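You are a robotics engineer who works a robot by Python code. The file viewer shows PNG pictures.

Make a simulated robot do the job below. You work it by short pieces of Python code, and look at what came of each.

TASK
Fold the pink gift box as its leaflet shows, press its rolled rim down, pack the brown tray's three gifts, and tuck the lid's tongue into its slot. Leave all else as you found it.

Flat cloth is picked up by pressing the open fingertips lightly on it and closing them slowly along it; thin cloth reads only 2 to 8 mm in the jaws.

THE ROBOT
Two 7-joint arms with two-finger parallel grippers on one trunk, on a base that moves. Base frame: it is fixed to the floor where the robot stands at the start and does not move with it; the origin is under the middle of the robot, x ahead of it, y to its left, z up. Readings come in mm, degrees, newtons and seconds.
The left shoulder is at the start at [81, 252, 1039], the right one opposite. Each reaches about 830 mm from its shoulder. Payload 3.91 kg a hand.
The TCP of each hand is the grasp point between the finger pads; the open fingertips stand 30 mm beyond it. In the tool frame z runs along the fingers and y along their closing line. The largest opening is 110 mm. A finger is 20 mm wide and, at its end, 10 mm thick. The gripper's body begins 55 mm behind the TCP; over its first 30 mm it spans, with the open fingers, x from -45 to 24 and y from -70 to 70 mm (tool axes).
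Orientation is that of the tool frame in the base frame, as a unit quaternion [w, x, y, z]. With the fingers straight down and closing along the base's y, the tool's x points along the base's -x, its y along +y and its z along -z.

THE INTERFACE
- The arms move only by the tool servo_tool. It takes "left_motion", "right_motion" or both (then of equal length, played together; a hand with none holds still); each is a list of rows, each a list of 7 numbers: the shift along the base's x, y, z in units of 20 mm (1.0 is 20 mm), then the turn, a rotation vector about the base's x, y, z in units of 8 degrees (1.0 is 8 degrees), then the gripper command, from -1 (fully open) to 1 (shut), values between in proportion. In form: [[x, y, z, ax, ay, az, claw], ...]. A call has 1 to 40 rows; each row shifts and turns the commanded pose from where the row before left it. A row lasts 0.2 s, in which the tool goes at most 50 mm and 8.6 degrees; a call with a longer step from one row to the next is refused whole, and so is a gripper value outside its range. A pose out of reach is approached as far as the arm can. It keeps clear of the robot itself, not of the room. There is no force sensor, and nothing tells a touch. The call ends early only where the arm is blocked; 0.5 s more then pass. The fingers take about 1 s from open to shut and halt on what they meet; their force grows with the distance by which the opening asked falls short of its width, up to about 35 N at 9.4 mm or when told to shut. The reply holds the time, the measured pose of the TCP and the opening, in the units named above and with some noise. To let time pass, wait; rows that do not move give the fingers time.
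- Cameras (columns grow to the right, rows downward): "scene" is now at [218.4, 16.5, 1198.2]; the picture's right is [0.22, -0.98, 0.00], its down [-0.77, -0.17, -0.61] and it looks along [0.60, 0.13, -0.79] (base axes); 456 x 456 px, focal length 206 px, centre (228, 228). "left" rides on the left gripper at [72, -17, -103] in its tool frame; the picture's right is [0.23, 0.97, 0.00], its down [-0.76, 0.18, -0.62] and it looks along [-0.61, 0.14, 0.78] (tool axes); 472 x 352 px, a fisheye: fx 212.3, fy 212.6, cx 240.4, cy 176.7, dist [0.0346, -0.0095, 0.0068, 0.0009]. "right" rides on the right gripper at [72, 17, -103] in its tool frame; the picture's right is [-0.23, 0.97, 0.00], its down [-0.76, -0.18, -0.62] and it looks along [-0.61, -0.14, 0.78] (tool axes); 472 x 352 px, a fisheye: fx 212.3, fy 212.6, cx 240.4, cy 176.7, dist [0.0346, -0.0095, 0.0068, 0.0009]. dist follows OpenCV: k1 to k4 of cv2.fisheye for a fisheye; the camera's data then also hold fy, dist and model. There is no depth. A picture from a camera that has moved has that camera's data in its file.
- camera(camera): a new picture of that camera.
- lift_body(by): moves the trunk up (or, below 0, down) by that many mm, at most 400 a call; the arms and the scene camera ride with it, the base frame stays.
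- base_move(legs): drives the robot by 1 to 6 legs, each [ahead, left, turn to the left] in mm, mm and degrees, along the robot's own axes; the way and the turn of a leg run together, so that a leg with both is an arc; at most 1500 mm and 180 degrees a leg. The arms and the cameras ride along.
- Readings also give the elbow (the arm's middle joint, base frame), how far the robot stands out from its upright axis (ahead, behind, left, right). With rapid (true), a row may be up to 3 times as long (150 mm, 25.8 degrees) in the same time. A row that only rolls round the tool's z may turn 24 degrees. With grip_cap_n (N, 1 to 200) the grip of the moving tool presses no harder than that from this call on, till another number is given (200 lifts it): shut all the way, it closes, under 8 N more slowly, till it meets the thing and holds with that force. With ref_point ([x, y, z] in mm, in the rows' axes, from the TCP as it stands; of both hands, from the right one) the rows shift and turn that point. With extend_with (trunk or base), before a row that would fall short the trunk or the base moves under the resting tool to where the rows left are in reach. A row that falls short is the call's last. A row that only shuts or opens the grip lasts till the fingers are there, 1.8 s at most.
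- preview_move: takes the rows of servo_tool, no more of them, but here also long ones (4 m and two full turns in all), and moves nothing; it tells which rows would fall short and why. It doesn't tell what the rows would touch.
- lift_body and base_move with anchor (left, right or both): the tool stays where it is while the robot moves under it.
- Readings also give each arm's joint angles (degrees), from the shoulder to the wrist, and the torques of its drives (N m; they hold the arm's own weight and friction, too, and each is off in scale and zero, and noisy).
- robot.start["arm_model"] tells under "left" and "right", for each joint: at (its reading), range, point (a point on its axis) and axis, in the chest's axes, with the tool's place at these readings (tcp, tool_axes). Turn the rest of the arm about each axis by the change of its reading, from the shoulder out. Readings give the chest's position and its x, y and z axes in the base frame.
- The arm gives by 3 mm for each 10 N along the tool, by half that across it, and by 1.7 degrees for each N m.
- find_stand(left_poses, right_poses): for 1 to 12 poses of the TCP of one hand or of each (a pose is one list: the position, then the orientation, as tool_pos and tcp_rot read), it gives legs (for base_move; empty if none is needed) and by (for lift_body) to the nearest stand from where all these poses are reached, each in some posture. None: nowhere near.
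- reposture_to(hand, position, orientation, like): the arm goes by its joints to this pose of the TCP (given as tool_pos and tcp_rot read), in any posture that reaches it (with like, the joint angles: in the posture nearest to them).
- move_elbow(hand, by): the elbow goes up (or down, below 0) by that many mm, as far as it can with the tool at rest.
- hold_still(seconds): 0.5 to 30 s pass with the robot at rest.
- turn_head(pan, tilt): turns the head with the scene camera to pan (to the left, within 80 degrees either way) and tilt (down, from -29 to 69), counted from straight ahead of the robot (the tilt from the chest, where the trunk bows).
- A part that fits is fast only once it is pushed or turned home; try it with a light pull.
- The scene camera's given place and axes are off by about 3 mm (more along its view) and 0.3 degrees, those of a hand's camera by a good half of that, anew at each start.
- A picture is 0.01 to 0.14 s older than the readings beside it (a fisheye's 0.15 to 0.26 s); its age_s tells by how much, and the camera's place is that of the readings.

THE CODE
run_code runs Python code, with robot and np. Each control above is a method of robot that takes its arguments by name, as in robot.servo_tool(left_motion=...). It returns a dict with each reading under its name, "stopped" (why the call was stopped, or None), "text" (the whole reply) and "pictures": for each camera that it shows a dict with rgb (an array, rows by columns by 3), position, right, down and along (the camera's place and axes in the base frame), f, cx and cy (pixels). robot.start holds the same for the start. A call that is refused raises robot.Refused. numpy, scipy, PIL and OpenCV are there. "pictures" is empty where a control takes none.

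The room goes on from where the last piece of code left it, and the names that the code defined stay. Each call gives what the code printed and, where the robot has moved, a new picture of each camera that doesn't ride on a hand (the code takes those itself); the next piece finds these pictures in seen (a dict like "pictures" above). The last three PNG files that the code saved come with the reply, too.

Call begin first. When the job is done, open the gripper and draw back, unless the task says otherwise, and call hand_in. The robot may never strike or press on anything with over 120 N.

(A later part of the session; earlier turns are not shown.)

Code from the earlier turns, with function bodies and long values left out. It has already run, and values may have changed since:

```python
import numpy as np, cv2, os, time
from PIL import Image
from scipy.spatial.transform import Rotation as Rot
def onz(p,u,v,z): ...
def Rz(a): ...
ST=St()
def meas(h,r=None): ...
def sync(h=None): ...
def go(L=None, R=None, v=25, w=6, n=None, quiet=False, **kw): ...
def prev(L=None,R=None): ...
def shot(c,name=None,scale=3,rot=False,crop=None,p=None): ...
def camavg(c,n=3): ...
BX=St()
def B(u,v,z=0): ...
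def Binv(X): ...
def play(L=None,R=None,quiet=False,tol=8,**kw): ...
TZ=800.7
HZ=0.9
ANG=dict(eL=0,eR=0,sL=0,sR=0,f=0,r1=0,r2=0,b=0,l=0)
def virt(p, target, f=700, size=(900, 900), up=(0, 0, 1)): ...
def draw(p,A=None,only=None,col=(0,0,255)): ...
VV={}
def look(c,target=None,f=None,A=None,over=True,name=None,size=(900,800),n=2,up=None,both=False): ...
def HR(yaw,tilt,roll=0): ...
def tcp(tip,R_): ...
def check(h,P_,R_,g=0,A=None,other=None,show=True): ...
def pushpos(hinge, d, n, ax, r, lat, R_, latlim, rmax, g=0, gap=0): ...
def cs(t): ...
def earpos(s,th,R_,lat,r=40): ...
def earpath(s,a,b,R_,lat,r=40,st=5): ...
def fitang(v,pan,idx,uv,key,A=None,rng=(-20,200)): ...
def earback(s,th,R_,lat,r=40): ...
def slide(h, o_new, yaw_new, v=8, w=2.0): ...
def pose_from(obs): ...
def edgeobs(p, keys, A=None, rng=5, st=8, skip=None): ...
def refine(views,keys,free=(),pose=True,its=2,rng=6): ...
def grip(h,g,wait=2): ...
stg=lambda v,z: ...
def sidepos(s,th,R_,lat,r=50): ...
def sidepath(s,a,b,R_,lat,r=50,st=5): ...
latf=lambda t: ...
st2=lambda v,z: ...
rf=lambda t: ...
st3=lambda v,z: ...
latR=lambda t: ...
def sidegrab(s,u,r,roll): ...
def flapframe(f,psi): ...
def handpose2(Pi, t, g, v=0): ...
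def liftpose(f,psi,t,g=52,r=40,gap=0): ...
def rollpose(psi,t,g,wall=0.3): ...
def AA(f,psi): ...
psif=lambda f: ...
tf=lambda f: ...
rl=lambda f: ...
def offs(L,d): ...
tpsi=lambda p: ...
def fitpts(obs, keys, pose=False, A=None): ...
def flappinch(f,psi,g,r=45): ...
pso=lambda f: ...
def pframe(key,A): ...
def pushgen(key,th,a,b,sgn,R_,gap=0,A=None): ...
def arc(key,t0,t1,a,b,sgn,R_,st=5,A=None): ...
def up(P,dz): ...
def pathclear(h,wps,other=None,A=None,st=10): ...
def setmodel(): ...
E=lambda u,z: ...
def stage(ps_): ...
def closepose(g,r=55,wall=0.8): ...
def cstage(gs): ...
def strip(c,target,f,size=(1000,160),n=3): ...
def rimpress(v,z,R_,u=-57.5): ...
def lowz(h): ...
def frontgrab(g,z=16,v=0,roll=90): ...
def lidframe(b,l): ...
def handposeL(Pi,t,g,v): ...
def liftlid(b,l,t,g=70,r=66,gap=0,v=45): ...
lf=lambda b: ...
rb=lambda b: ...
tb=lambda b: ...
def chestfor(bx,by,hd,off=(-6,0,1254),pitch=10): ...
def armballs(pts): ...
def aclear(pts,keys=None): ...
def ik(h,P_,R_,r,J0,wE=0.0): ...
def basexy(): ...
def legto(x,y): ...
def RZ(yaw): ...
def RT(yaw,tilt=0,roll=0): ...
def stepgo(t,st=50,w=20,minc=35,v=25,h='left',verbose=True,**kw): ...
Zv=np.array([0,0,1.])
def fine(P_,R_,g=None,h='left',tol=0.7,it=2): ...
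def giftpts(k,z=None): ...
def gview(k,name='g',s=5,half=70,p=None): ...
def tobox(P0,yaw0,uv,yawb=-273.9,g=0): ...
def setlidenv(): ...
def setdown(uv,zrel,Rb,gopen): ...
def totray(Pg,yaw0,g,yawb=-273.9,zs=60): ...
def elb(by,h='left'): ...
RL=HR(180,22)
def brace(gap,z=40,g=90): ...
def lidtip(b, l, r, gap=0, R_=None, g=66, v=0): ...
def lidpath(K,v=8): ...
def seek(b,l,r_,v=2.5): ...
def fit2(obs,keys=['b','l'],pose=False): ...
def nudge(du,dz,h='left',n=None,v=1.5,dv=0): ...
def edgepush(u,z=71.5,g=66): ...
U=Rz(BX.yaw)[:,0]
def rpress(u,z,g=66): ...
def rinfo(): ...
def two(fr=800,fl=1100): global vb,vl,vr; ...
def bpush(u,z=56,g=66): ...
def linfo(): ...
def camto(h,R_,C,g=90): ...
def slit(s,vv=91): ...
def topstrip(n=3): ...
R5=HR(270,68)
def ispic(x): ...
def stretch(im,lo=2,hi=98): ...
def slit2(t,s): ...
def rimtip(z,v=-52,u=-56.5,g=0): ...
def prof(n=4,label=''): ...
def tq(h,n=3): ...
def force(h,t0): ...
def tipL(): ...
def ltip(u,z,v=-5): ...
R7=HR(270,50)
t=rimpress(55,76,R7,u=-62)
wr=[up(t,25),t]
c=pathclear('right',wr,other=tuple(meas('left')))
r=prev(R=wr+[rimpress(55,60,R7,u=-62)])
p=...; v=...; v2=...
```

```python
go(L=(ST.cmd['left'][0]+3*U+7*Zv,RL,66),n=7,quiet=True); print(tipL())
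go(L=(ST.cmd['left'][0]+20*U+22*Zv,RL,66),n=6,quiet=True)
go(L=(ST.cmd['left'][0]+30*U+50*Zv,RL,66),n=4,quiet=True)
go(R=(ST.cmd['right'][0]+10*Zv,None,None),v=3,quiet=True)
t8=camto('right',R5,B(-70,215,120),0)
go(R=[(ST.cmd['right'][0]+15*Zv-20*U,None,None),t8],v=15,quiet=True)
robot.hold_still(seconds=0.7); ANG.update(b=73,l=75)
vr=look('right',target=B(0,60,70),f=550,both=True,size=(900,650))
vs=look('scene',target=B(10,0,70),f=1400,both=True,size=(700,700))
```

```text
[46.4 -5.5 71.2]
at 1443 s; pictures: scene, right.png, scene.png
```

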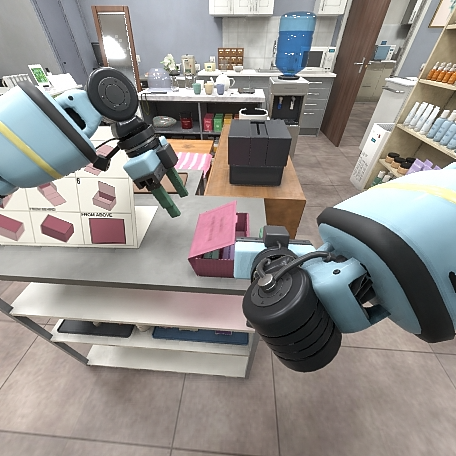

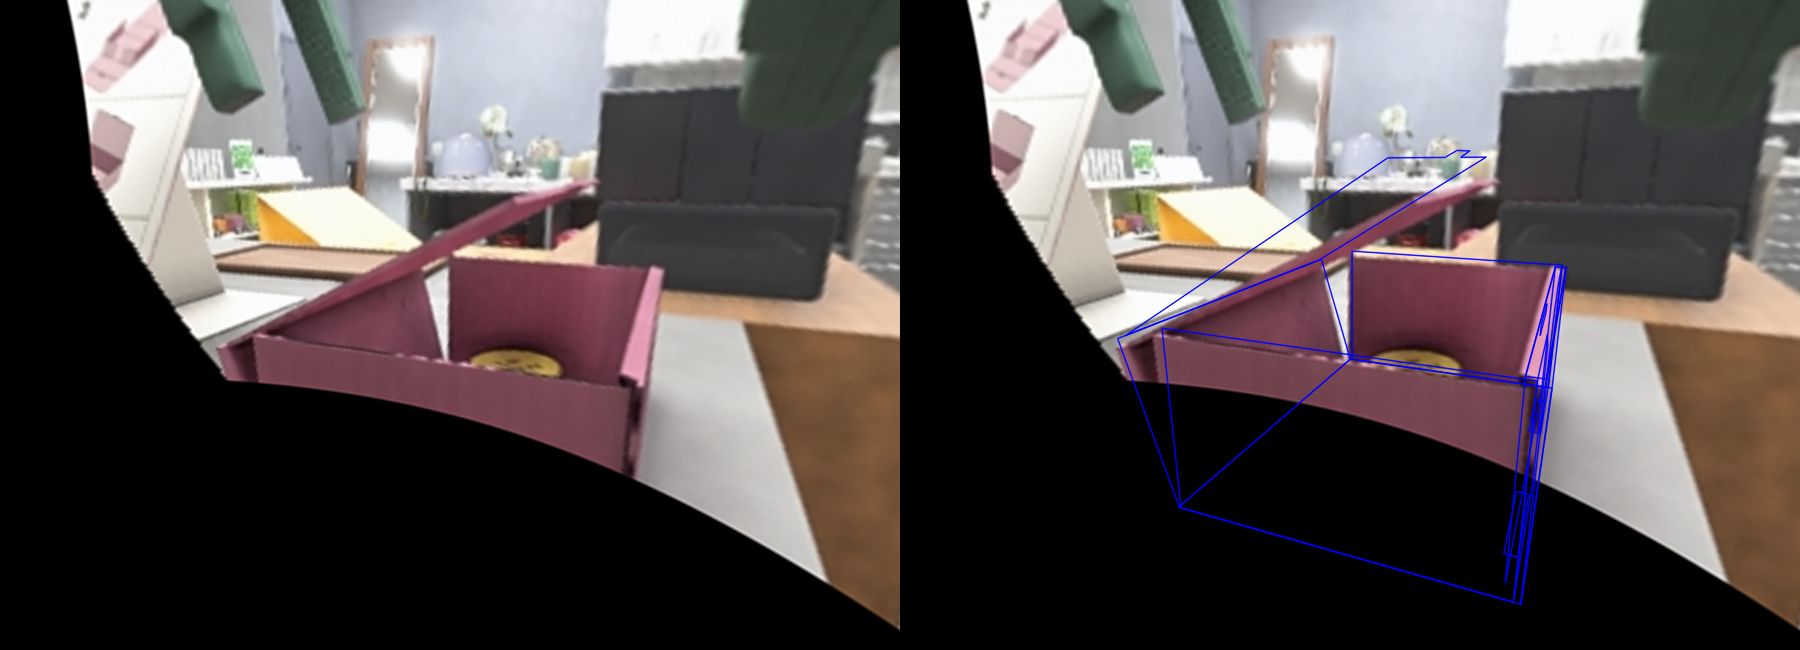

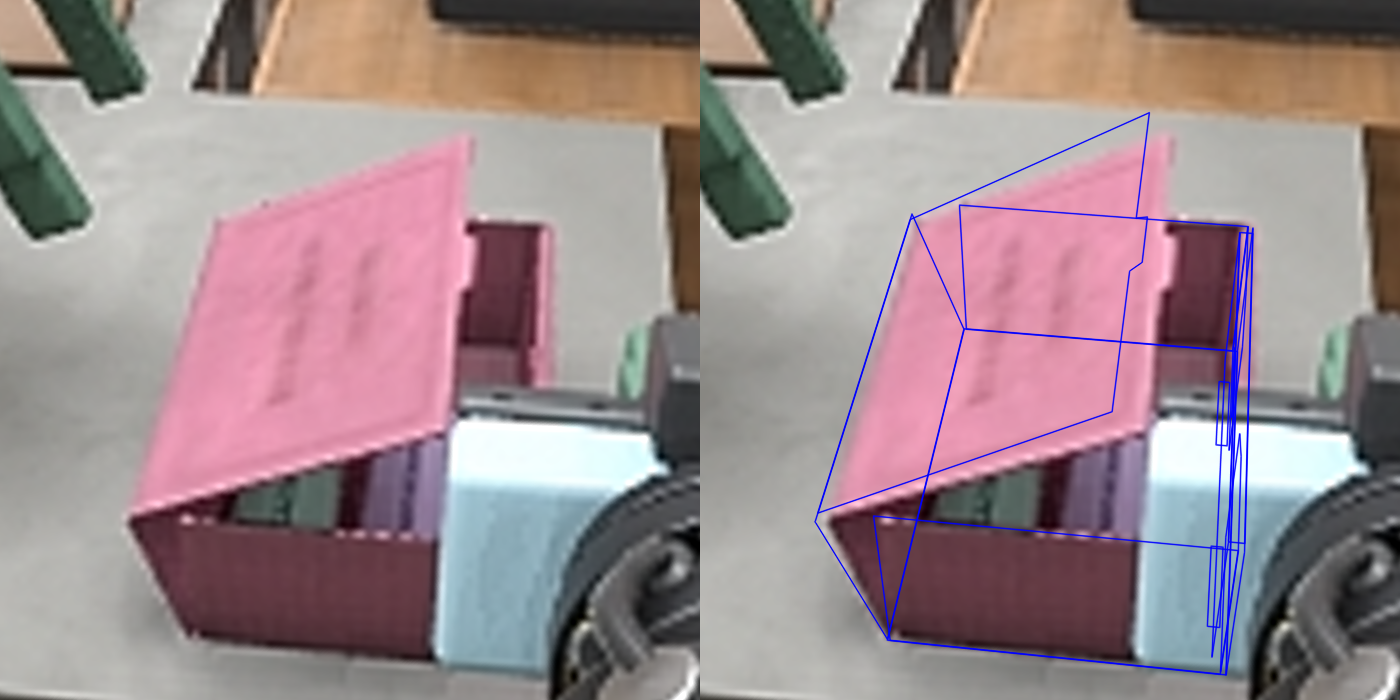

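```python
fit2([(vr,(218,349),'b',1),(vr,(520,197),'l',1),(vr,(595,180),'l',6),(vr,(642,385),'f',1),(vr,(664,268),'f',2),(vr,(252,336),'sL',2),(vr,(450,257),'sR',2),(vs,(130,520),'b',1),(vs,(445,430),'l',1),(vs,(473,133),'l',6),(vs,(190,636),'b',0),(vs,(552,226),'f',2)],pose=True)
U=Rz(BX.yaw)[:,0]; V=Rz(BX.yaw)[:,1]
def sidepinch(b,l,g,r_=85,v=72,dn=0):
    h,d,n=lidframe(b,l); q=h+r_*d+dn*n; D=d[0]*U+d[1]*Zv; x=-D; z=-V; R_=np.column_stack([x,np.cross(z,x),z])
    return (B(q[0],v,q[1]),R_,g)
RH=HR(0,6)
def rhold(z,v=-45,u=-58): return (tcp(B(u,v,z),RH),RH,0)
b0,l0=ANG['b'],ANG['l']
wr=[(ST.cmd['right'][0]+30*Zv-40*U,None,None),(tcp(B(-100,20,140),HR(315,25)),HR(315,25),0),rhold(100,u=-70),rhold(77)]
c=pathclear('right',wr,other=tuple(meas('left'))); r=prev(R=wr+[rhold(60)])
wl=[(tcp(B(70,60,200),HR(230,35)),HR(230,35),40),(tcp(B(30,115,150),HR(270,75)),HR(270,75),40),sidepinch(b0,l0,24,v=135),sidepinch(b0,l0,24)]
c2=pathclear('left',wl,other=rhold(70)); 
arc=[sidepinch(b0+(71-b0)*s,l0*(1-s),4) for s in np.linspace(0,1,5)]
r2=prev(L=wl+arc)
J=np.array(ST.last['left_joint angles'])
for P_,R_,g in wl+arc:
    J,e,pts=ik('left',P_,R_,ST.last,J); print(np.round(J),round(e,1),np.round(pts[3]),aclear(pts),round(np.linalg.norm(pts[5]-pts[1])))
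```

```text
{'b': 76.5, 'l': 77.4} [488.  109.2  86.7] res mm [ 1.7 -5.1  0.4 -0.8  2.5 -2.1  1.3 -0.2 -0.5 -0.9  2.8 -3.2 -0.8 -2.9 -2.2  1.7 -1.2  3.  -1.6  0.9 -1.6  2.6 -1.2  0.9]
tongue tip u,z [-31.  114.5] b+l 153.9
path: box (7.3, 'tip', 'eR', 3) env (76.0, 'tip', 'table', 3) other 109.5
every row is in reach
path: box (3.7, 'fing', 'sL', 3) env (34.0, 'body', 'table', 3) other 54.2
left hand would fall short: row 3 (row 3: the arm would meet the robot's body; short by 7.0 mm and 7.0 degrees; another posture of the arm reaches the last pose; with extend_with the robot looks for a place from which the rows are in reach)
[123.  38. -62. 115.  82. -85.  32.] 0.0 [ 258.  535. 1047.] (219, 'table') 396
[ 131.   18. -103.  142.   19. -115.  111.] 0.0 [ 303.  425. 1072.] (201, 'table') 267
[ 149.  -13. -136.  131.   27. -115.   91.] 0.0 [ 276.  254. 1158.] (168, 'table') 321
[ 151.  -10. -140.  122.   23. -103.   88.] 0.0 [ 278.  271. 1166.] (121, 'table') 363
[ 151.  -10. -140.  122.   23. -103.   88.] 0.0 [ 278.  271. 1166.] (121, 'table') 363
[ 150.   -1. -136.  126.   17. -104.  101.] 0.0 [ 286.  322. 1168.] (136, 'table') 343
[ 149.    9. -133.  130.   11. -104.  114.] 0.0 [ 289.  378. 1160.] (147, 'table') 323
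[ 146.   19. -131.  134.    3. -103.  128.] 0.0 [ 286.  433. 1141.] (151, 'table') 307
[ 141.   28. -129.  136.   -5. -101.  142.] 0.0 [ 276.  485. 1113.] (148, 'table') 295
at 1443 s; pictures: scene
```

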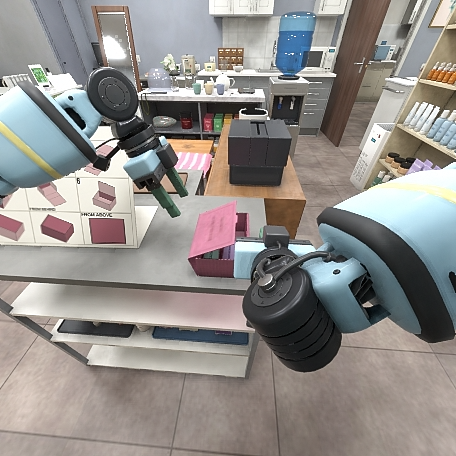

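```python
go(R=[(ST.cmd['right'][0]+40*Zv-40*U,None,None),(tcp(B(-170,20,150),HR(300,25)),HR(300,25),60)],L=[(ST.cmd['left'][0]+40*Zv,None,40),(tcp(B(110,20,190),HR(225,30)),HR(225,30),40)],v=20,quiet=True)
r=robot.base_move(legs=[[-120,0,0]]); ST.last=r; sync(); print(r['stopped'],basexy())
wl=[(tcp(B(40,135,150),HR(270,70)),HR(270,70),40),sidepinch(b0,l0,24,v=135),sidepinch(b0,l0,24)]
c2=pathclear('left',wl,other=tuple(meas('right')))
r2=prev(L=wl+arc)
J=np.array(ST.last['left_joint angles'])
for P_,R_,g in wl+arc:
    J,e,pts=ik('left',P_,R_,ST.last,J); print(np.round(J),round(e,1),np.round(pts[3]),aclear(pts),round(np.linalg.norm(pts[5]-pts[1])))
```

```text
None [-222.4  100.5   -0.1]
path: box (3.7, 'fing', 'sL', 2) env (34.0, 'body', 'table', 2) other 97.9
every row is in reach
[107.  26. -77. 125.  11. -98.  79.] 0.0 [154. 470. 960.] (220, 'table') 348
[ 120.   16. -111.  112.  -10.  -95.   45.] 0.0 [ 179.  414. 1009.] (164, 'table') 408
[ 120.   15. -110.  100.   -9.  -84.   46.] 0.0 [ 181.  406. 1012.] (121, 'table') 459
[ 120.   15. -110.  100.   -9.  -84.   46.] 0.0 [ 181.  406. 1012.] (121, 'table') 459
[ 118.   20. -103.  103.  -11.  -82.   60.] 0.0 [ 173.  435. 1000.] (136, 'table') 444
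[114.  26. -96. 107. -12. -80.  75.] 0.0 [161. 466. 985.] (147, 'table') 429
[109.  31. -89. 110. -14. -76.  90.] 0.0 [145. 495. 965.] (150, 'table') 417
[103.  36. -83. 112. -16. -71. 107.] 0.0 [124. 520. 942.] (148, 'table') 410
at 1447 s; pictures: scene
```

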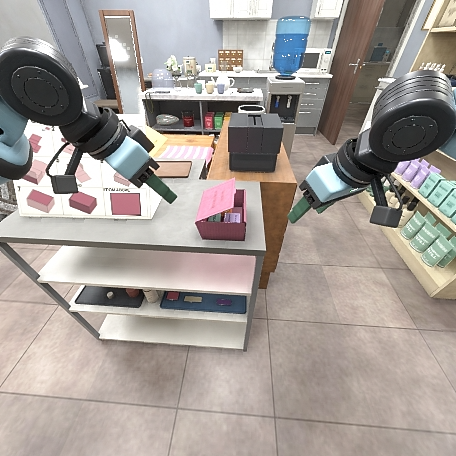

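```python
RP_=93
wl=[(tcp(B(40,135,150),HR(270,70)),HR(270,70),30),sidepinch(b0,l0,20,r_=RP_,v=135),sidepinch(b0,l0,20,r_=RP_,v=122)]
go(L=wl,v=20,w=6); robot.hold_still(seconds=0.6)
vl=look('left',target=B(10,70,90),f=600,both=True,size=(900,700))
```

```text
left pos [369.4 106.7 903.4] err [ 3.8  1.  -1.8] roterr [-0.2  0.2  0. ] open 20.5 J [ 126.   12. -117.  109.   -4.  -94.   52.]
clock 1452.0 stopped None
at 1453 s; pictures: scene, left.png
```

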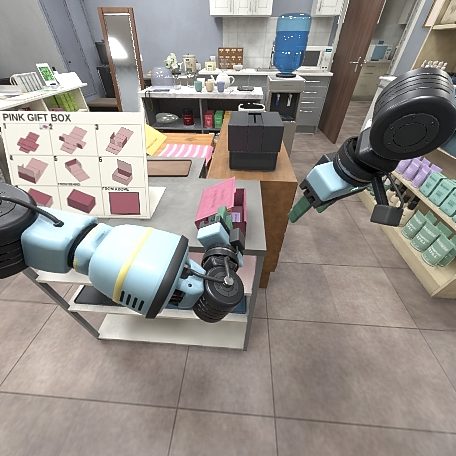

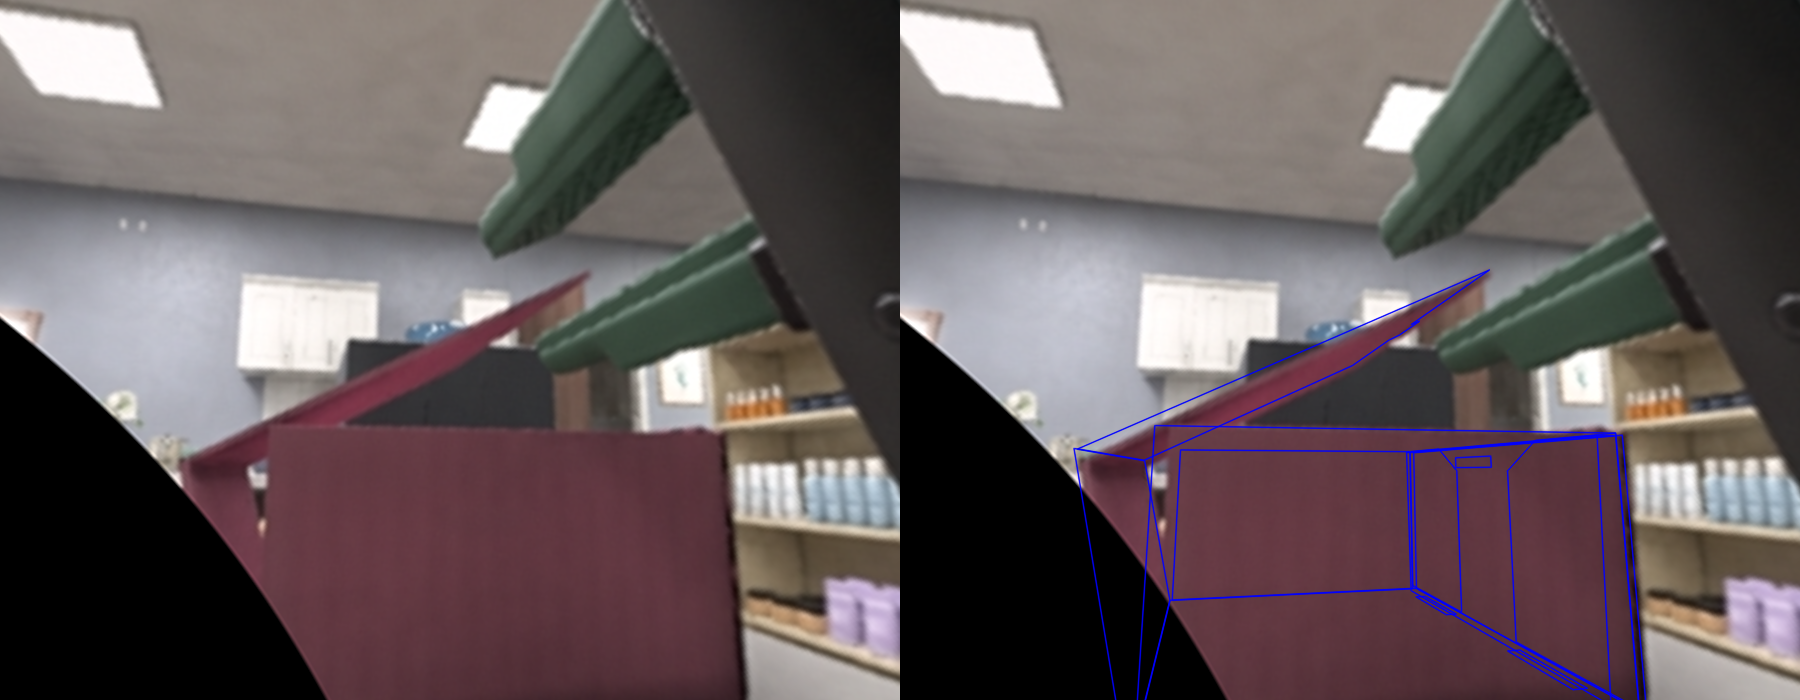

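```python
def lidframe(b,l):
    h=np.array([58,HZ])+63.2*np.array(cs(b)); d=np.array(cs(b+l)); return h,d,np.array([-d[1],d[0]])
BX.o=B(-1.5,0,0); b0,l0=76.5,76.8
off=(ST.cmd['left'][0]-meas('left')[0])*0.6
def sp(b,l,g,v=72): t=sidepinch(b,l,g,r_=RP_,v=v); return (t[0]+off,t[1],t[2])
go(L=sp(b0,l0,20),v=10,quiet=True)
play(L=[sp(b0,l0,3.5)]*2)
play(L=[sp(b0+(70-b0)*s,l0+(-3-l0)*s,3.5) for s in np.linspace(0,1,21)[1:]])
robot.hold_still(seconds=0.5); ANG.update(b=70,l=1)
vl=look('left',target=B(60,70,90),f=500,both=True,size=(800,700),up=(0,0,1))
vs=look('scene',target=B(10,0,70),f=1600,both=True,size=(700,700))
```

```text
left pos [416.4 101.  904.8] err [ 3.3  0.  -1.1] roterr [-0.3  0.3  0.2] open 3.0 J [ 126.   11. -116.   99.   -4.  -85.   52.]
clock 1454.9 stopped None
left pos [424.2 227.4 944.9] err [ 3.8  0.4 -2.8] roterr [-0.1  0.2  0. ] open 3.8 J [108.  37. -88. 113. -15. -72. 115.]
clock 1459.4 stopped None
at 1460 s; pictures: scene, left.png, scene.png
```

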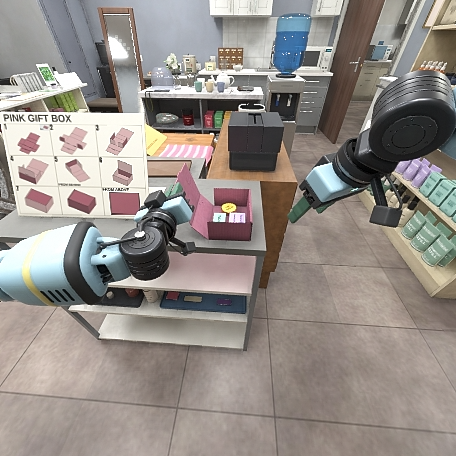

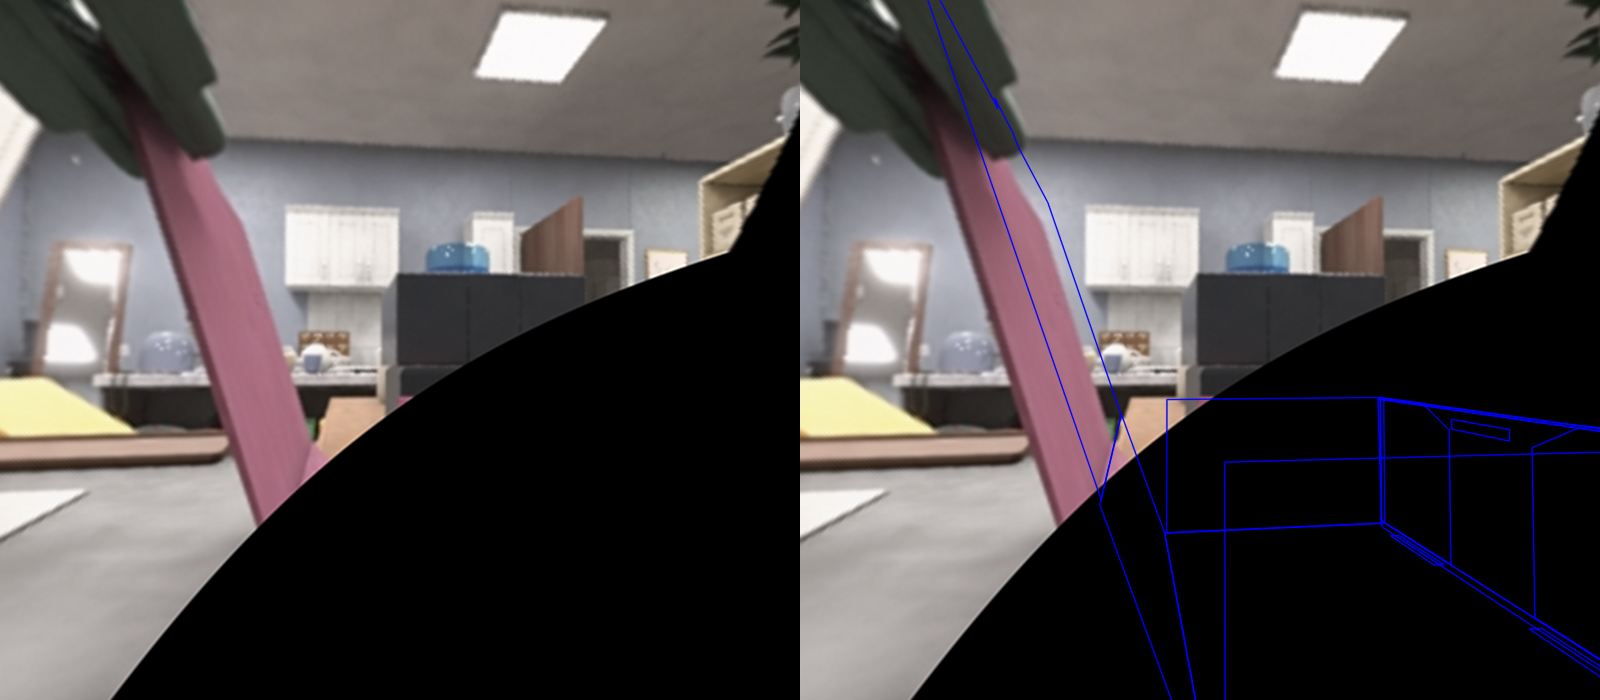

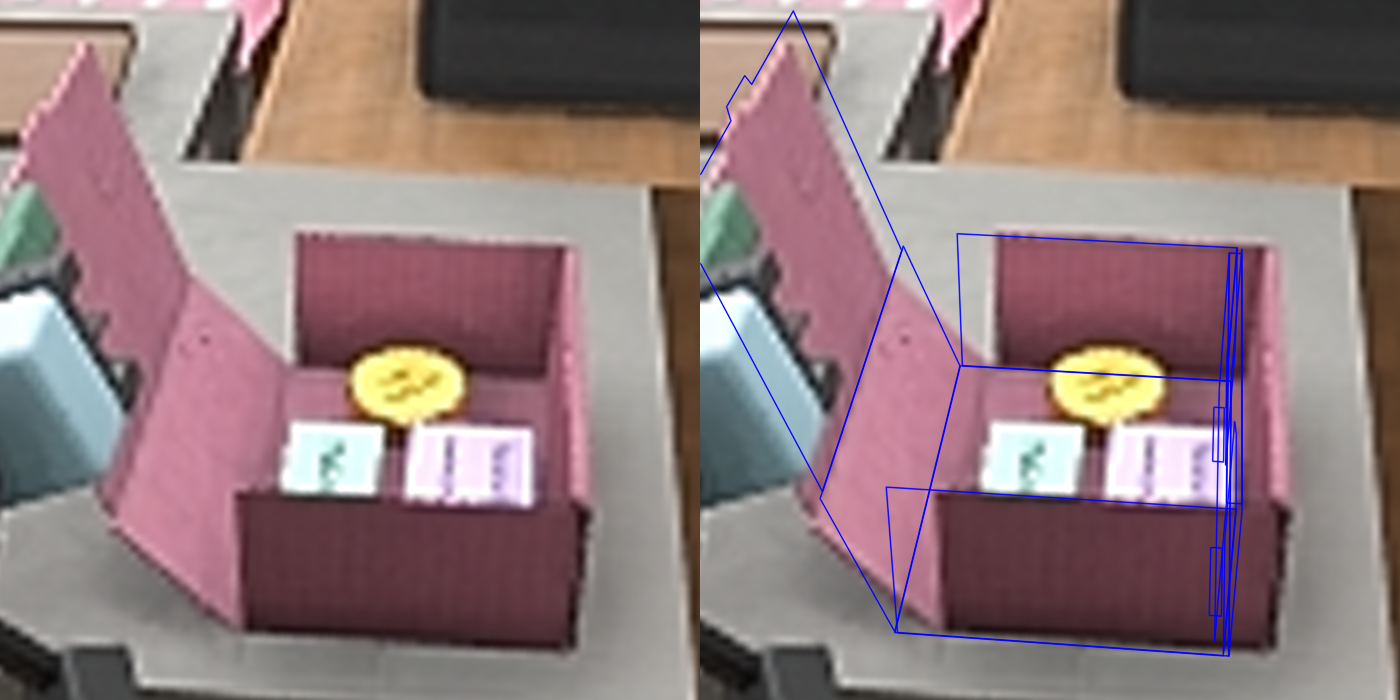

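```python
fit2([(vs,(110,520),'b',1),(vs,(190,277),'b',2),(vs,(87,42),'l',6),(vs,(245,628),'b',0),(vs,(590,512),'f',1),(vs,(580,248),'f',2),(vs,(576,650),'f',0),(vs,(237,493),'sL',2),(vs,(296,233),'sR',2)],pose=True)
U=Rz(BX.yaw)[:,0]; V=Rz(BX.yaw)[:,1]
robot.hold_still(seconds=15)
P_,R_,g=meas('left'); q=Binv(P_); h,d,n=lidframe(ANG['b'],ANG['l']); print('r',(q[[0,2]]-h)@d,'dn',(q[[0,2]]-h)@n,'v',q[1])
rr=float((q[[0,2]]-h)@d); dn0=float((q[[0,2]]-h)@n); b1,l1=ANG['b'],ANG['l']
t0=sidepinch(b1,l1,3.5,r_=rr,v=q[1],dn=dn0); off=ST.cmd['left'][0]-t0[0]; dR=ST.cmd['left'][1]@t0[1].T
def sp(b,l,g,v=q[1]): t=sidepinch(b,l,g,r_=rr,v=v,dn=dn0); return (t[0]+off,dR@t[1],t[2])
play(L=[sp(b1+9*s,l1+9*s,3.5+10*s) for s in np.linspace(0,1,9)[1:]])
go(L=(None,None,40),n=3,quiet=True)
go(L=(ST.cmd['left'][0]+70*V,None,40),v=12)
ANG.update(b=b1+10,l=l1+10)
vs=look('scene',target=B(10,0,70),f=1600,both=True,size=(700,700))
```

```text
{'b': 46.5, 'l': 25.8} [488.9  91.1  87. ] res mm [-0.6  2.1  0.2 -2.5 -0.2 -0.6 -1.2  1.3  1.4 -1.2  0.2 -0.1  0.3  1.6 -0.  -2.6 -0.2  0. ]
tongue tip u,z [137.7 158. ] b+l 72.3
r 102.34985897966426 dn -0.06618612984360439 v 71.68139917440251
left pos [422.9 188.5 957.2] err [ 4.6  0.8 -1.6] roterr [-0.2  0.   0.1] open 13.8 J [114.  31. -93. 111. -12. -77. 100.]
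clock 1476.9 stopped None
left pos [351.9 192.  957.4] err [ 3.5  0.6 -1.4] roterr [-0.3  0.  -0. ] open 39.6 J [112.  34. -94. 125. -14. -89.  98.]
clock 1479.4 stopped None
at 1479 s; pictures: scene, scene.png
```

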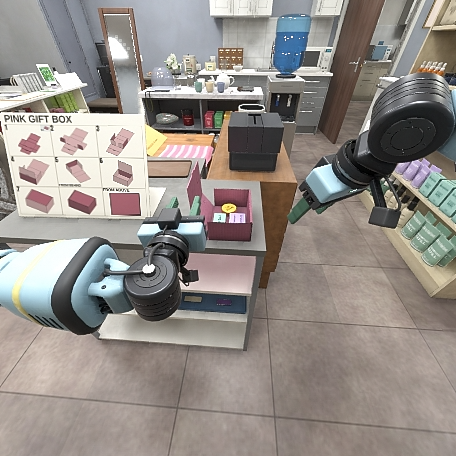

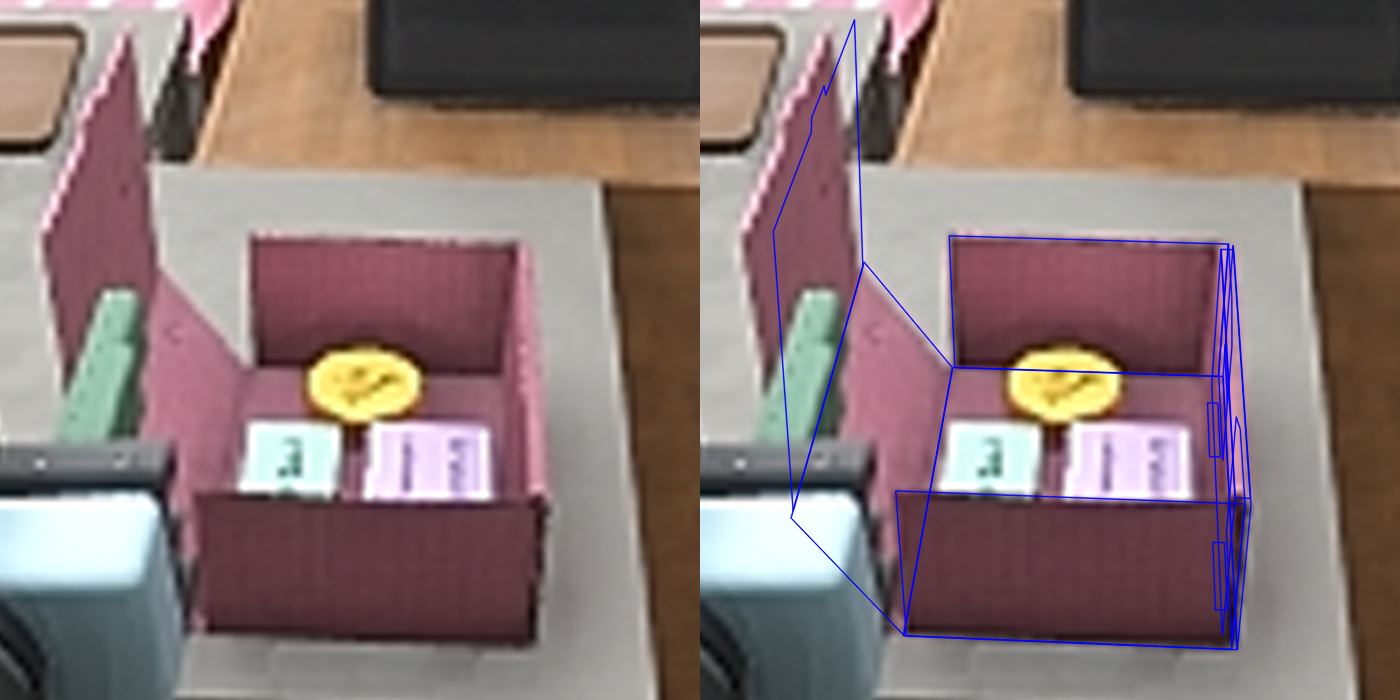

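```python
ANG.update(b=55,l=33)
wl=[(ST.cmd['left'][0]+np.array([-10,60,70]),None,100),(np.array([330,330,1080]),RT(0,30),100),(np.array([290,340,1080]),RT(20,0),100)]
r=prev(L=wl); c=pathclear('left',wl)
if 'every row' in r['text'] and c>10:
    go(L=wl,R=[(np.array([290,-170,1030]),RT(20,10),100)],v=25,w=7)
    r=robot.base_move(legs=[legto(-60,100)]); ST.last=r; sync(); print(r['stopped'],basexy())
    Rb=RZ(BX.yaw)
    wl=[(B(40,20,250),RZ(50),100),(B(20,0,160),Rb,100)]
    r=prev(L=wl); c=pathclear('left',wl,other=tuple(meas('right')))
    if 'every row' in r['text'] and c>10:
        go(L=wl,v=25,w=7); robot.hold_still(seconds=0.6)
        vl=look('left',target=B(0,0,10),f=650,both=True,size=(900,800),up=U,n=3)
```

```text
every row is in reach
path: box (1000000000.0, None) env (146.9, 'cam', 'table', 0) other 1000000000.0
left pos [ 292.9  341.3 1080.1] err [2.9 1.3 0.1] roterr [-0.1  0.1  0.1] open 99.5 J [ 147.   42.  -84.   90.  109. -111.   73.]
right pos [ 293.3 -169.2 1026.2] err [ 3.3  0.8 -3.8] roterr [-0.1  0.3  0. ] open 99.8 J [153.  52. -98. 104. 106. -92.  31.]
clock 1483.8 stopped None
None [-62.9 100.7  -0.1]
every row is in reach
path: box (1000000000.0, None) env (130.0, 'tip', 'table', 1) other 113.0
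left pos [491.7 111.7 963.4] err [1.7 0.6 2.7] roterr [ 0.2  0.1 -0.1] open 99.5 J [141.  10. -96.  77. 107. -92. 153.]
clock 1489.7 stopped None
at 1490 s; pictures: scene, left.png
```

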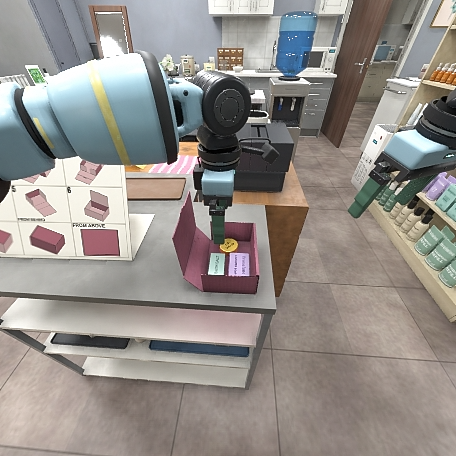

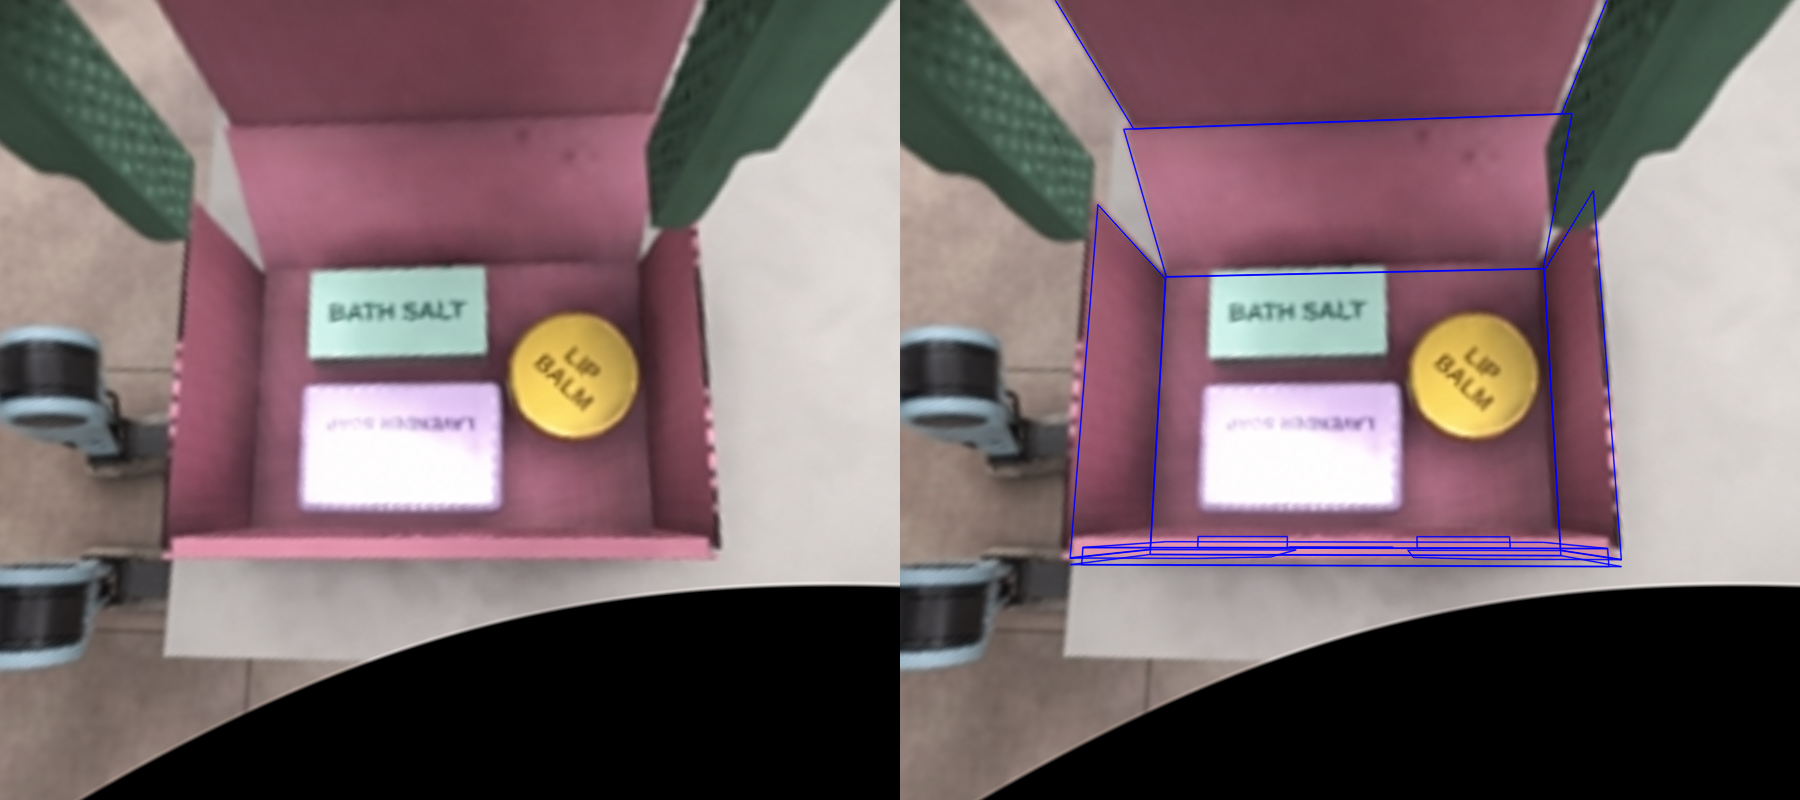

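```python
fit2([(vl,(165,555),'f',1),(vl,(717,559),'f',2),(vl,(264,270),'base',2),(vl,(640,262),'base',1),(vl,(226,127),'b',1),(vl,(195,203),'sL',2)],keys=['b'],pose=True)
U=Rz(BX.yaw)[:,0]; V=Rz(BX.yaw)[:,1]; Rb=RZ(BX.yaw); Rt_=RZ(BX.yaw-90)
def gp(pts,z): return np.array([onz(vl,x,y,TZ+z) for x,y in pts])
Gg=gp([(311,269),(486,266),(487,356),(309,358)],19.3); Gp=gp([(303,383),(501,381),(502,510),(300,510)],17.6); Gy=gp([(510,375),(639,375),(574,312),(574,438)],16.6)
for nm,X in(('g',Gg),('p',Gp),('y',Gy)): print(nm,np.round(Binv(X.mean(0)),1),np.round(np.array([Binv(x) for x in X])[:,:2],1).tolist())
cg,cp,cy=Gg.mean(0),Gp.mean(0),Gy.mean(0)
def zpos(c,z): return np.array([c[0],c[1],TZ+z])
spots={'y':np.array([452,490.]),'p':np.array([448,395.]),'g':np.array([445,300.])}
w=[(zpos(cy,150),Rt_,57),(zpos(cy,34.5),Rt_,57),(zpos(cy,220),Rt_,57),(zpos(spots['y'],220),RZ(0),57),(zpos(spots['y'],33),RZ(0),57)]
prev(L=w); pathclear('left',w,other=tuple(meas('right')))
for k in spots: check('left',zpos(spots[k],33),RZ(0),90)
```

```text
{'b': 55.1} [488.1  93.1  86.9] res mm [ 1.   0.9 -0.1  0.3 -0.2  0.8  0.6  0.9 -1.8 -1.3  0.2 -1.8]
tongue tip u,z [ 98.9 169.5] b+l 88.1
g [32.5 19.6 19.3] [[51.3, 55.6], [51.1, -15.9], [13.7, -15.9], [13.8, 54.8]]
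p [-20.9  17.8  17.6] [[4.1, 57.3], [4.0, -21.3], [-45.7, -21.0], [-45.8, 56.2]]
y [  6.5 -49.8  16.6] [[6.6, -24.9], [6.0, -74.8], [32.0, -50.6], [-18.5, -48.9]]
every row is in reach
path: box (2.7, 'tip', 'base', 1) env (3.0, 'tip', 'table', 4) other 105.0
tip:table 3.0 [] | fing:table 33.0 [] | body:leaf 47.6 [] | cam:table 131.1 [] | wrist:leaf 82.4 []
tip:table 3.0 [] | fing:table 33.0 [] | body:leaf 47.9 [] | cam:table 130.8 [] | wrist:leaf 82.6 []
tip:table 3.0 [] | fing:table 33.0 [] | body:leaf 49.8 [] | cam:table 130.4 [] | wrist:leaf 88.6 []
at 1490 s; pictures: scene
```

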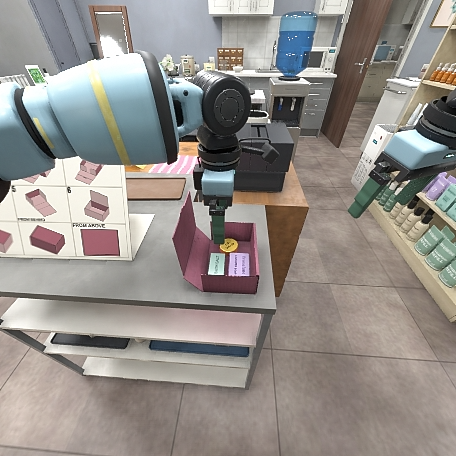

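```python
def descend(P_,R_,g,zhi=30,h='left'):
    key='L' if h=='left' else 'R'
    go(**{key:(P_+zhi*Zv,R_,g)},v=15,quiet=True)
    off=ST.cmd[h][0]-meas(h)[0]
    go(**{key:(P_+7*Zv+off,R_,g)},v=8,quiet=True)
    off=ST.cmd[h][0]-meas(h)[0]
    go(**{key:(P_+off,R_,g)},n=3,quiet=True)
    e=meas(h)[0]-P_; print('at',np.round(e,1)); return e
def pick(P_,R_,g,cap=14,zup=235):
    go(L=(zpos(P_,max(150,P_[2]-TZ+60)),R_,g),v=25,w=7,quiet=True)
    go(L=(zpos(P_,110),R_,g),v=20,quiet=True); off=ST.cmd['left'][0]-meas('left')[0]
    descend(P_,R_,g,zhi=45)
    play(L=[(ST.cmd['left'][0],R_,0)]*2,grip_cap_n=cap,quiet=True); p_,_,o=meas('left'); print('grip',o,'z',p_[2]-TZ)
    go(L=(ST.cmd['left'][0]+50*Zv,R_,0),v=10,quiet=True)
    go(L=(zpos(P_,zup),R_,0),v=25,quiet=True); print('held',meas('left')[2]); return p_[2]-TZ
def place(P_,R_,g,zup=235):
    go(L=(zpos(P_,zup),R_,0),v=25,w=7,quiet=True)
    go(L=(zpos(P_,110),R_,0),v=25,quiet=True)
    descend(P_,R_,0,zhi=40)
    play(L=[(ST.cmd['left'][0],R_,g)]*3,quiet=True)
    go(L=(ST.cmd['left'][0]+40*Zv,R_,g),v=10,quiet=True)
    go(L=(zpos(P_,zup),R_,g),v=25,quiet=True)
HZ_={}
HZ_['y']=pick(zpos(cy,35),Rt_,58)-1.7
place(zpos(spots['y'],HZ_['y']+0.2),RZ(0),60)
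robot.hold_still(seconds=0.5); shot('left',rot=True)
```

```text
at [-0.7 -0.2 -0.1]
grip 48.5 z 34.89999999999998
held 48.5
at [-0.1  0.7  0.1]
at 1515 s; pictures: scene, left.png
```

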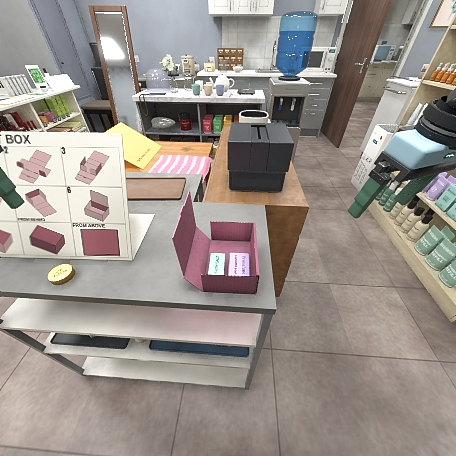

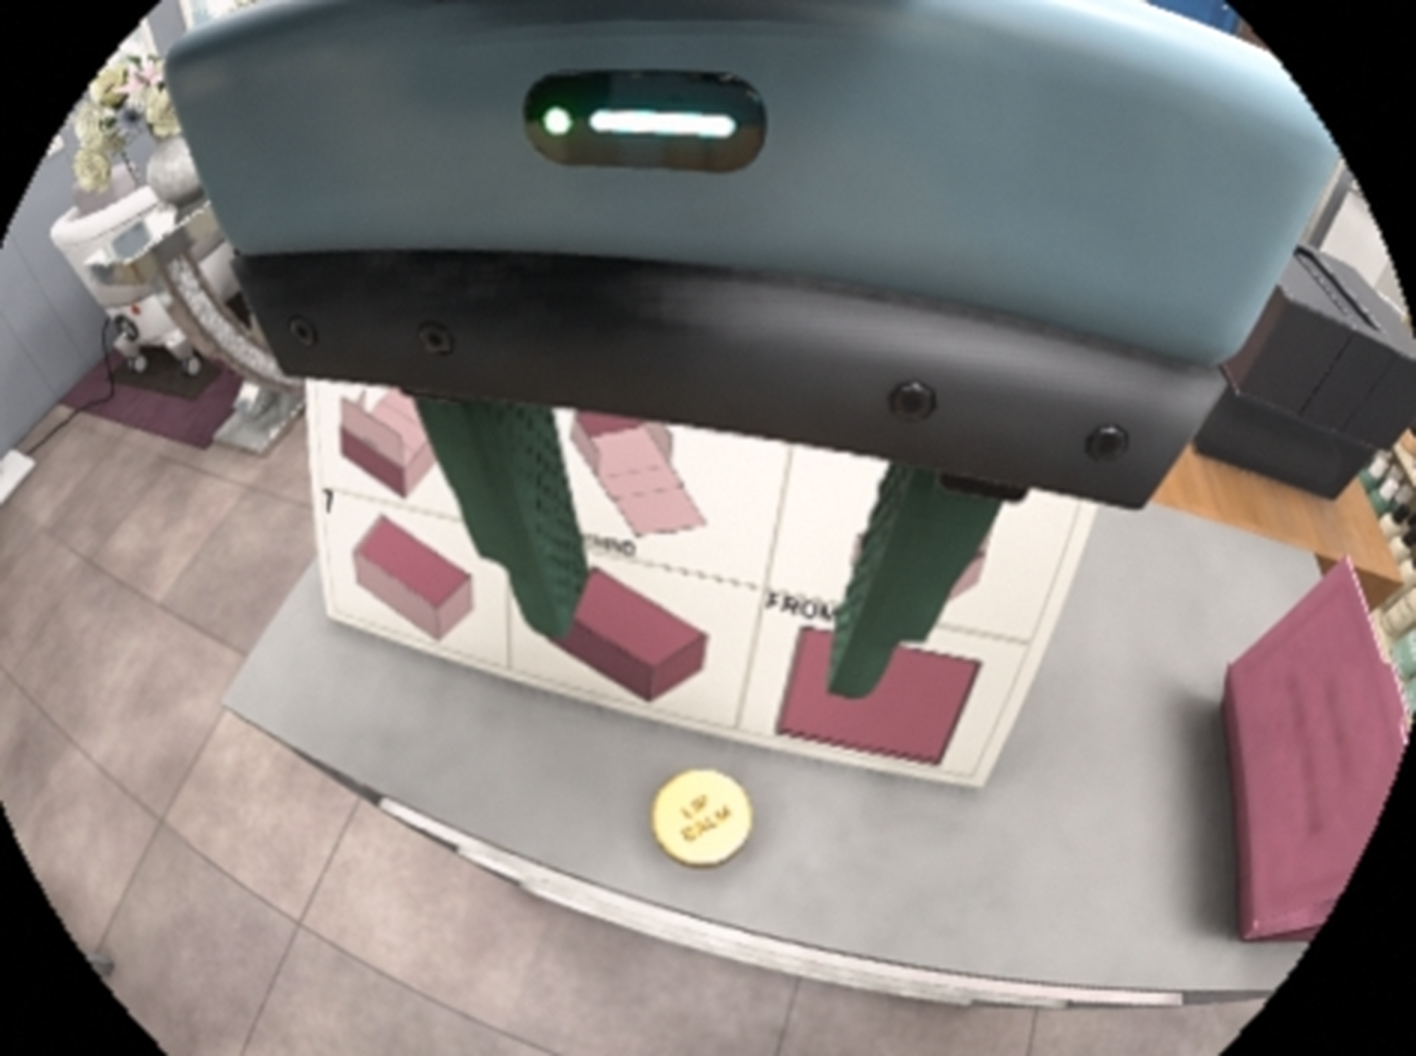

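```python
go(L=(zpos(cp,235),Rb,86),v=25,w=7,quiet=True)
HZ_['p']=pick(zpos(cp,35),Rb,86)-1.7
place(zpos(spots['p'],HZ_['p']+0.2),RZ(0),88)
go(L=(zpos(cg,235),Rb,79),v=25,w=7,quiet=True)
check('left',zpos(cg,35),Rb,79)
HZ_['g']=pick(zpos(cg,35),Rb,79)-1.7
spots['g']=np.array([445,292.])
check('left',zpos(spots['g'],33),RZ(0),79)
place(zpos(spots['g'],HZ_['g']+0.2),RZ(0),79)
robot.hold_still(seconds=0.5); pT=camavg('left',2); shot('left',p=pT,rot=True)
```

```text
at [-1.9  0.3 -0.4]
grip 77.4 z 33.799999999999955
held 77.4
at [1.6 0.  0.2]
tip:table 5.0 [('base', 3.2), ('sL', 12.0)] | fing:table 35.0 [('sL', 8.0)] | body:table 90.0 [('l', 17.8), ('sL', 20.4)] | cam:table 132.0 [] | wrist:table 145.0 [('l', 25.2)]
at [0.1 0.3 2.3]
grip 69.3 z 37.19999999999993
held 69.3
tip:table 3.0 [] | fing:table 33.0 [] | body:leaf 50.9 [('l', 28.3)] | cam:table 130.4 [] | wrist:leaf 91.4 []
at [ 0.7  0.3 -0.5]
at 1566 s; pictures: scene, left.png
```

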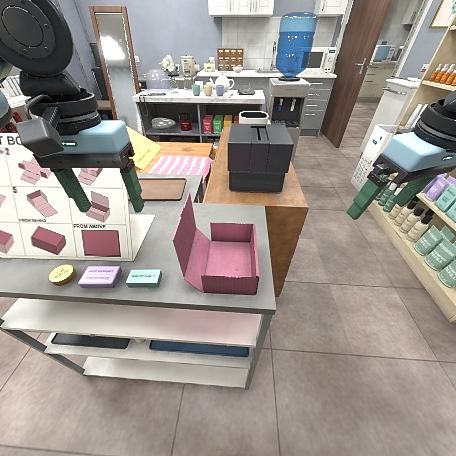

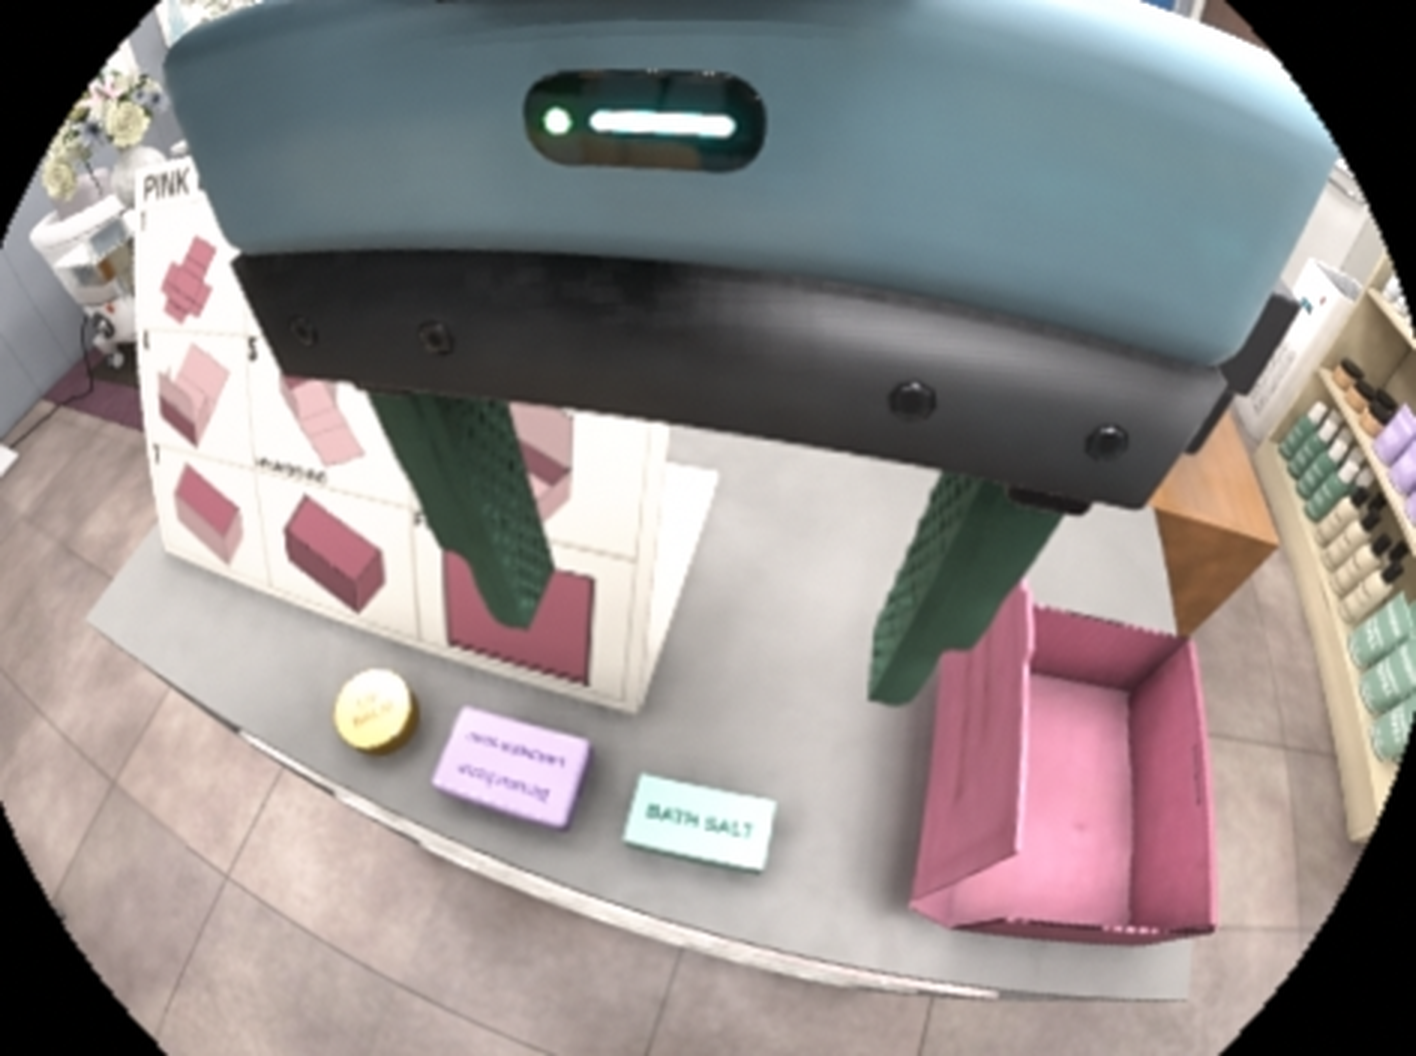

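```python
RLs=HR(270,14)
RRs=Rot.from_rotvec(np.radians(12)*U).as_matrix()@HR(0,0)
print(np.round(Rz(BX.yaw).T@RRs,2))
def Ls(vc,dz=0,u=0): return (tcp(B(u,vc-10/np.cos(np.radians(14))-17*np.tan(np.radians(14)),51+dz),RLs),RLs,0)
def Rs(vc,dz=0,u=0): return (tcp(B(u,-(vc-10.2/np.cos(np.radians(12))-17*np.tan(np.radians(12))),51+dz),RRs),RRs,0)
check('left',*Ls(81),other=Rs(81)); check('right',*Rs(81),other=Ls(81))
r=robot.base_move(legs=[legto(-25,95)]); ST.last=r; sync(); print(r['stopped'],basexy())
wl=[(zpos(B(30,90,0),240),RLs,0),Ls(74,50),Ls(74),Ls(98)]
wr=[(zpos(B(-120,-20,0),220),HR(0,0),0),Rs(74,50),Rs(74),Rs(98)]
r=prev(L=wl,R=wr)
pathclear('left',wl[:3],other=Rs(74)); pathclear('right',wr[:3],other=Ls(74))
```

```text
[[-1.   0.   0. ]
 [ 0.   1.   0.2]
 [-0.   0.2 -1. ]]
tip:table 48.6 [('sL', 0.1)] | fing:table 77.7 [('sL', 8.2)] | body:table 127.4 [('l', 28.8)] | cam:table 166.1 [] | wrist:table 179.7 [] | other 61.6
tip:table 48.9 [('sR', 0.2)] | fing:table 77.4 [('sR', 8.7)] | body:table 120.0 [] | cam:table 174.6 [] | wrist:machine 166.2 [] | other 61.6
None [-25.4  94.7  -0. ]
every row is in reach
path: box (6.7, 'tip', 'sL', 2) env (48.6, 'tip', 'table', 2) other 47.7
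path: box (7.0, 'tip', 'sR', 2) env (48.9, 'tip', 'table', 2) other 37.1
at 1568 s; pictures: scene
```

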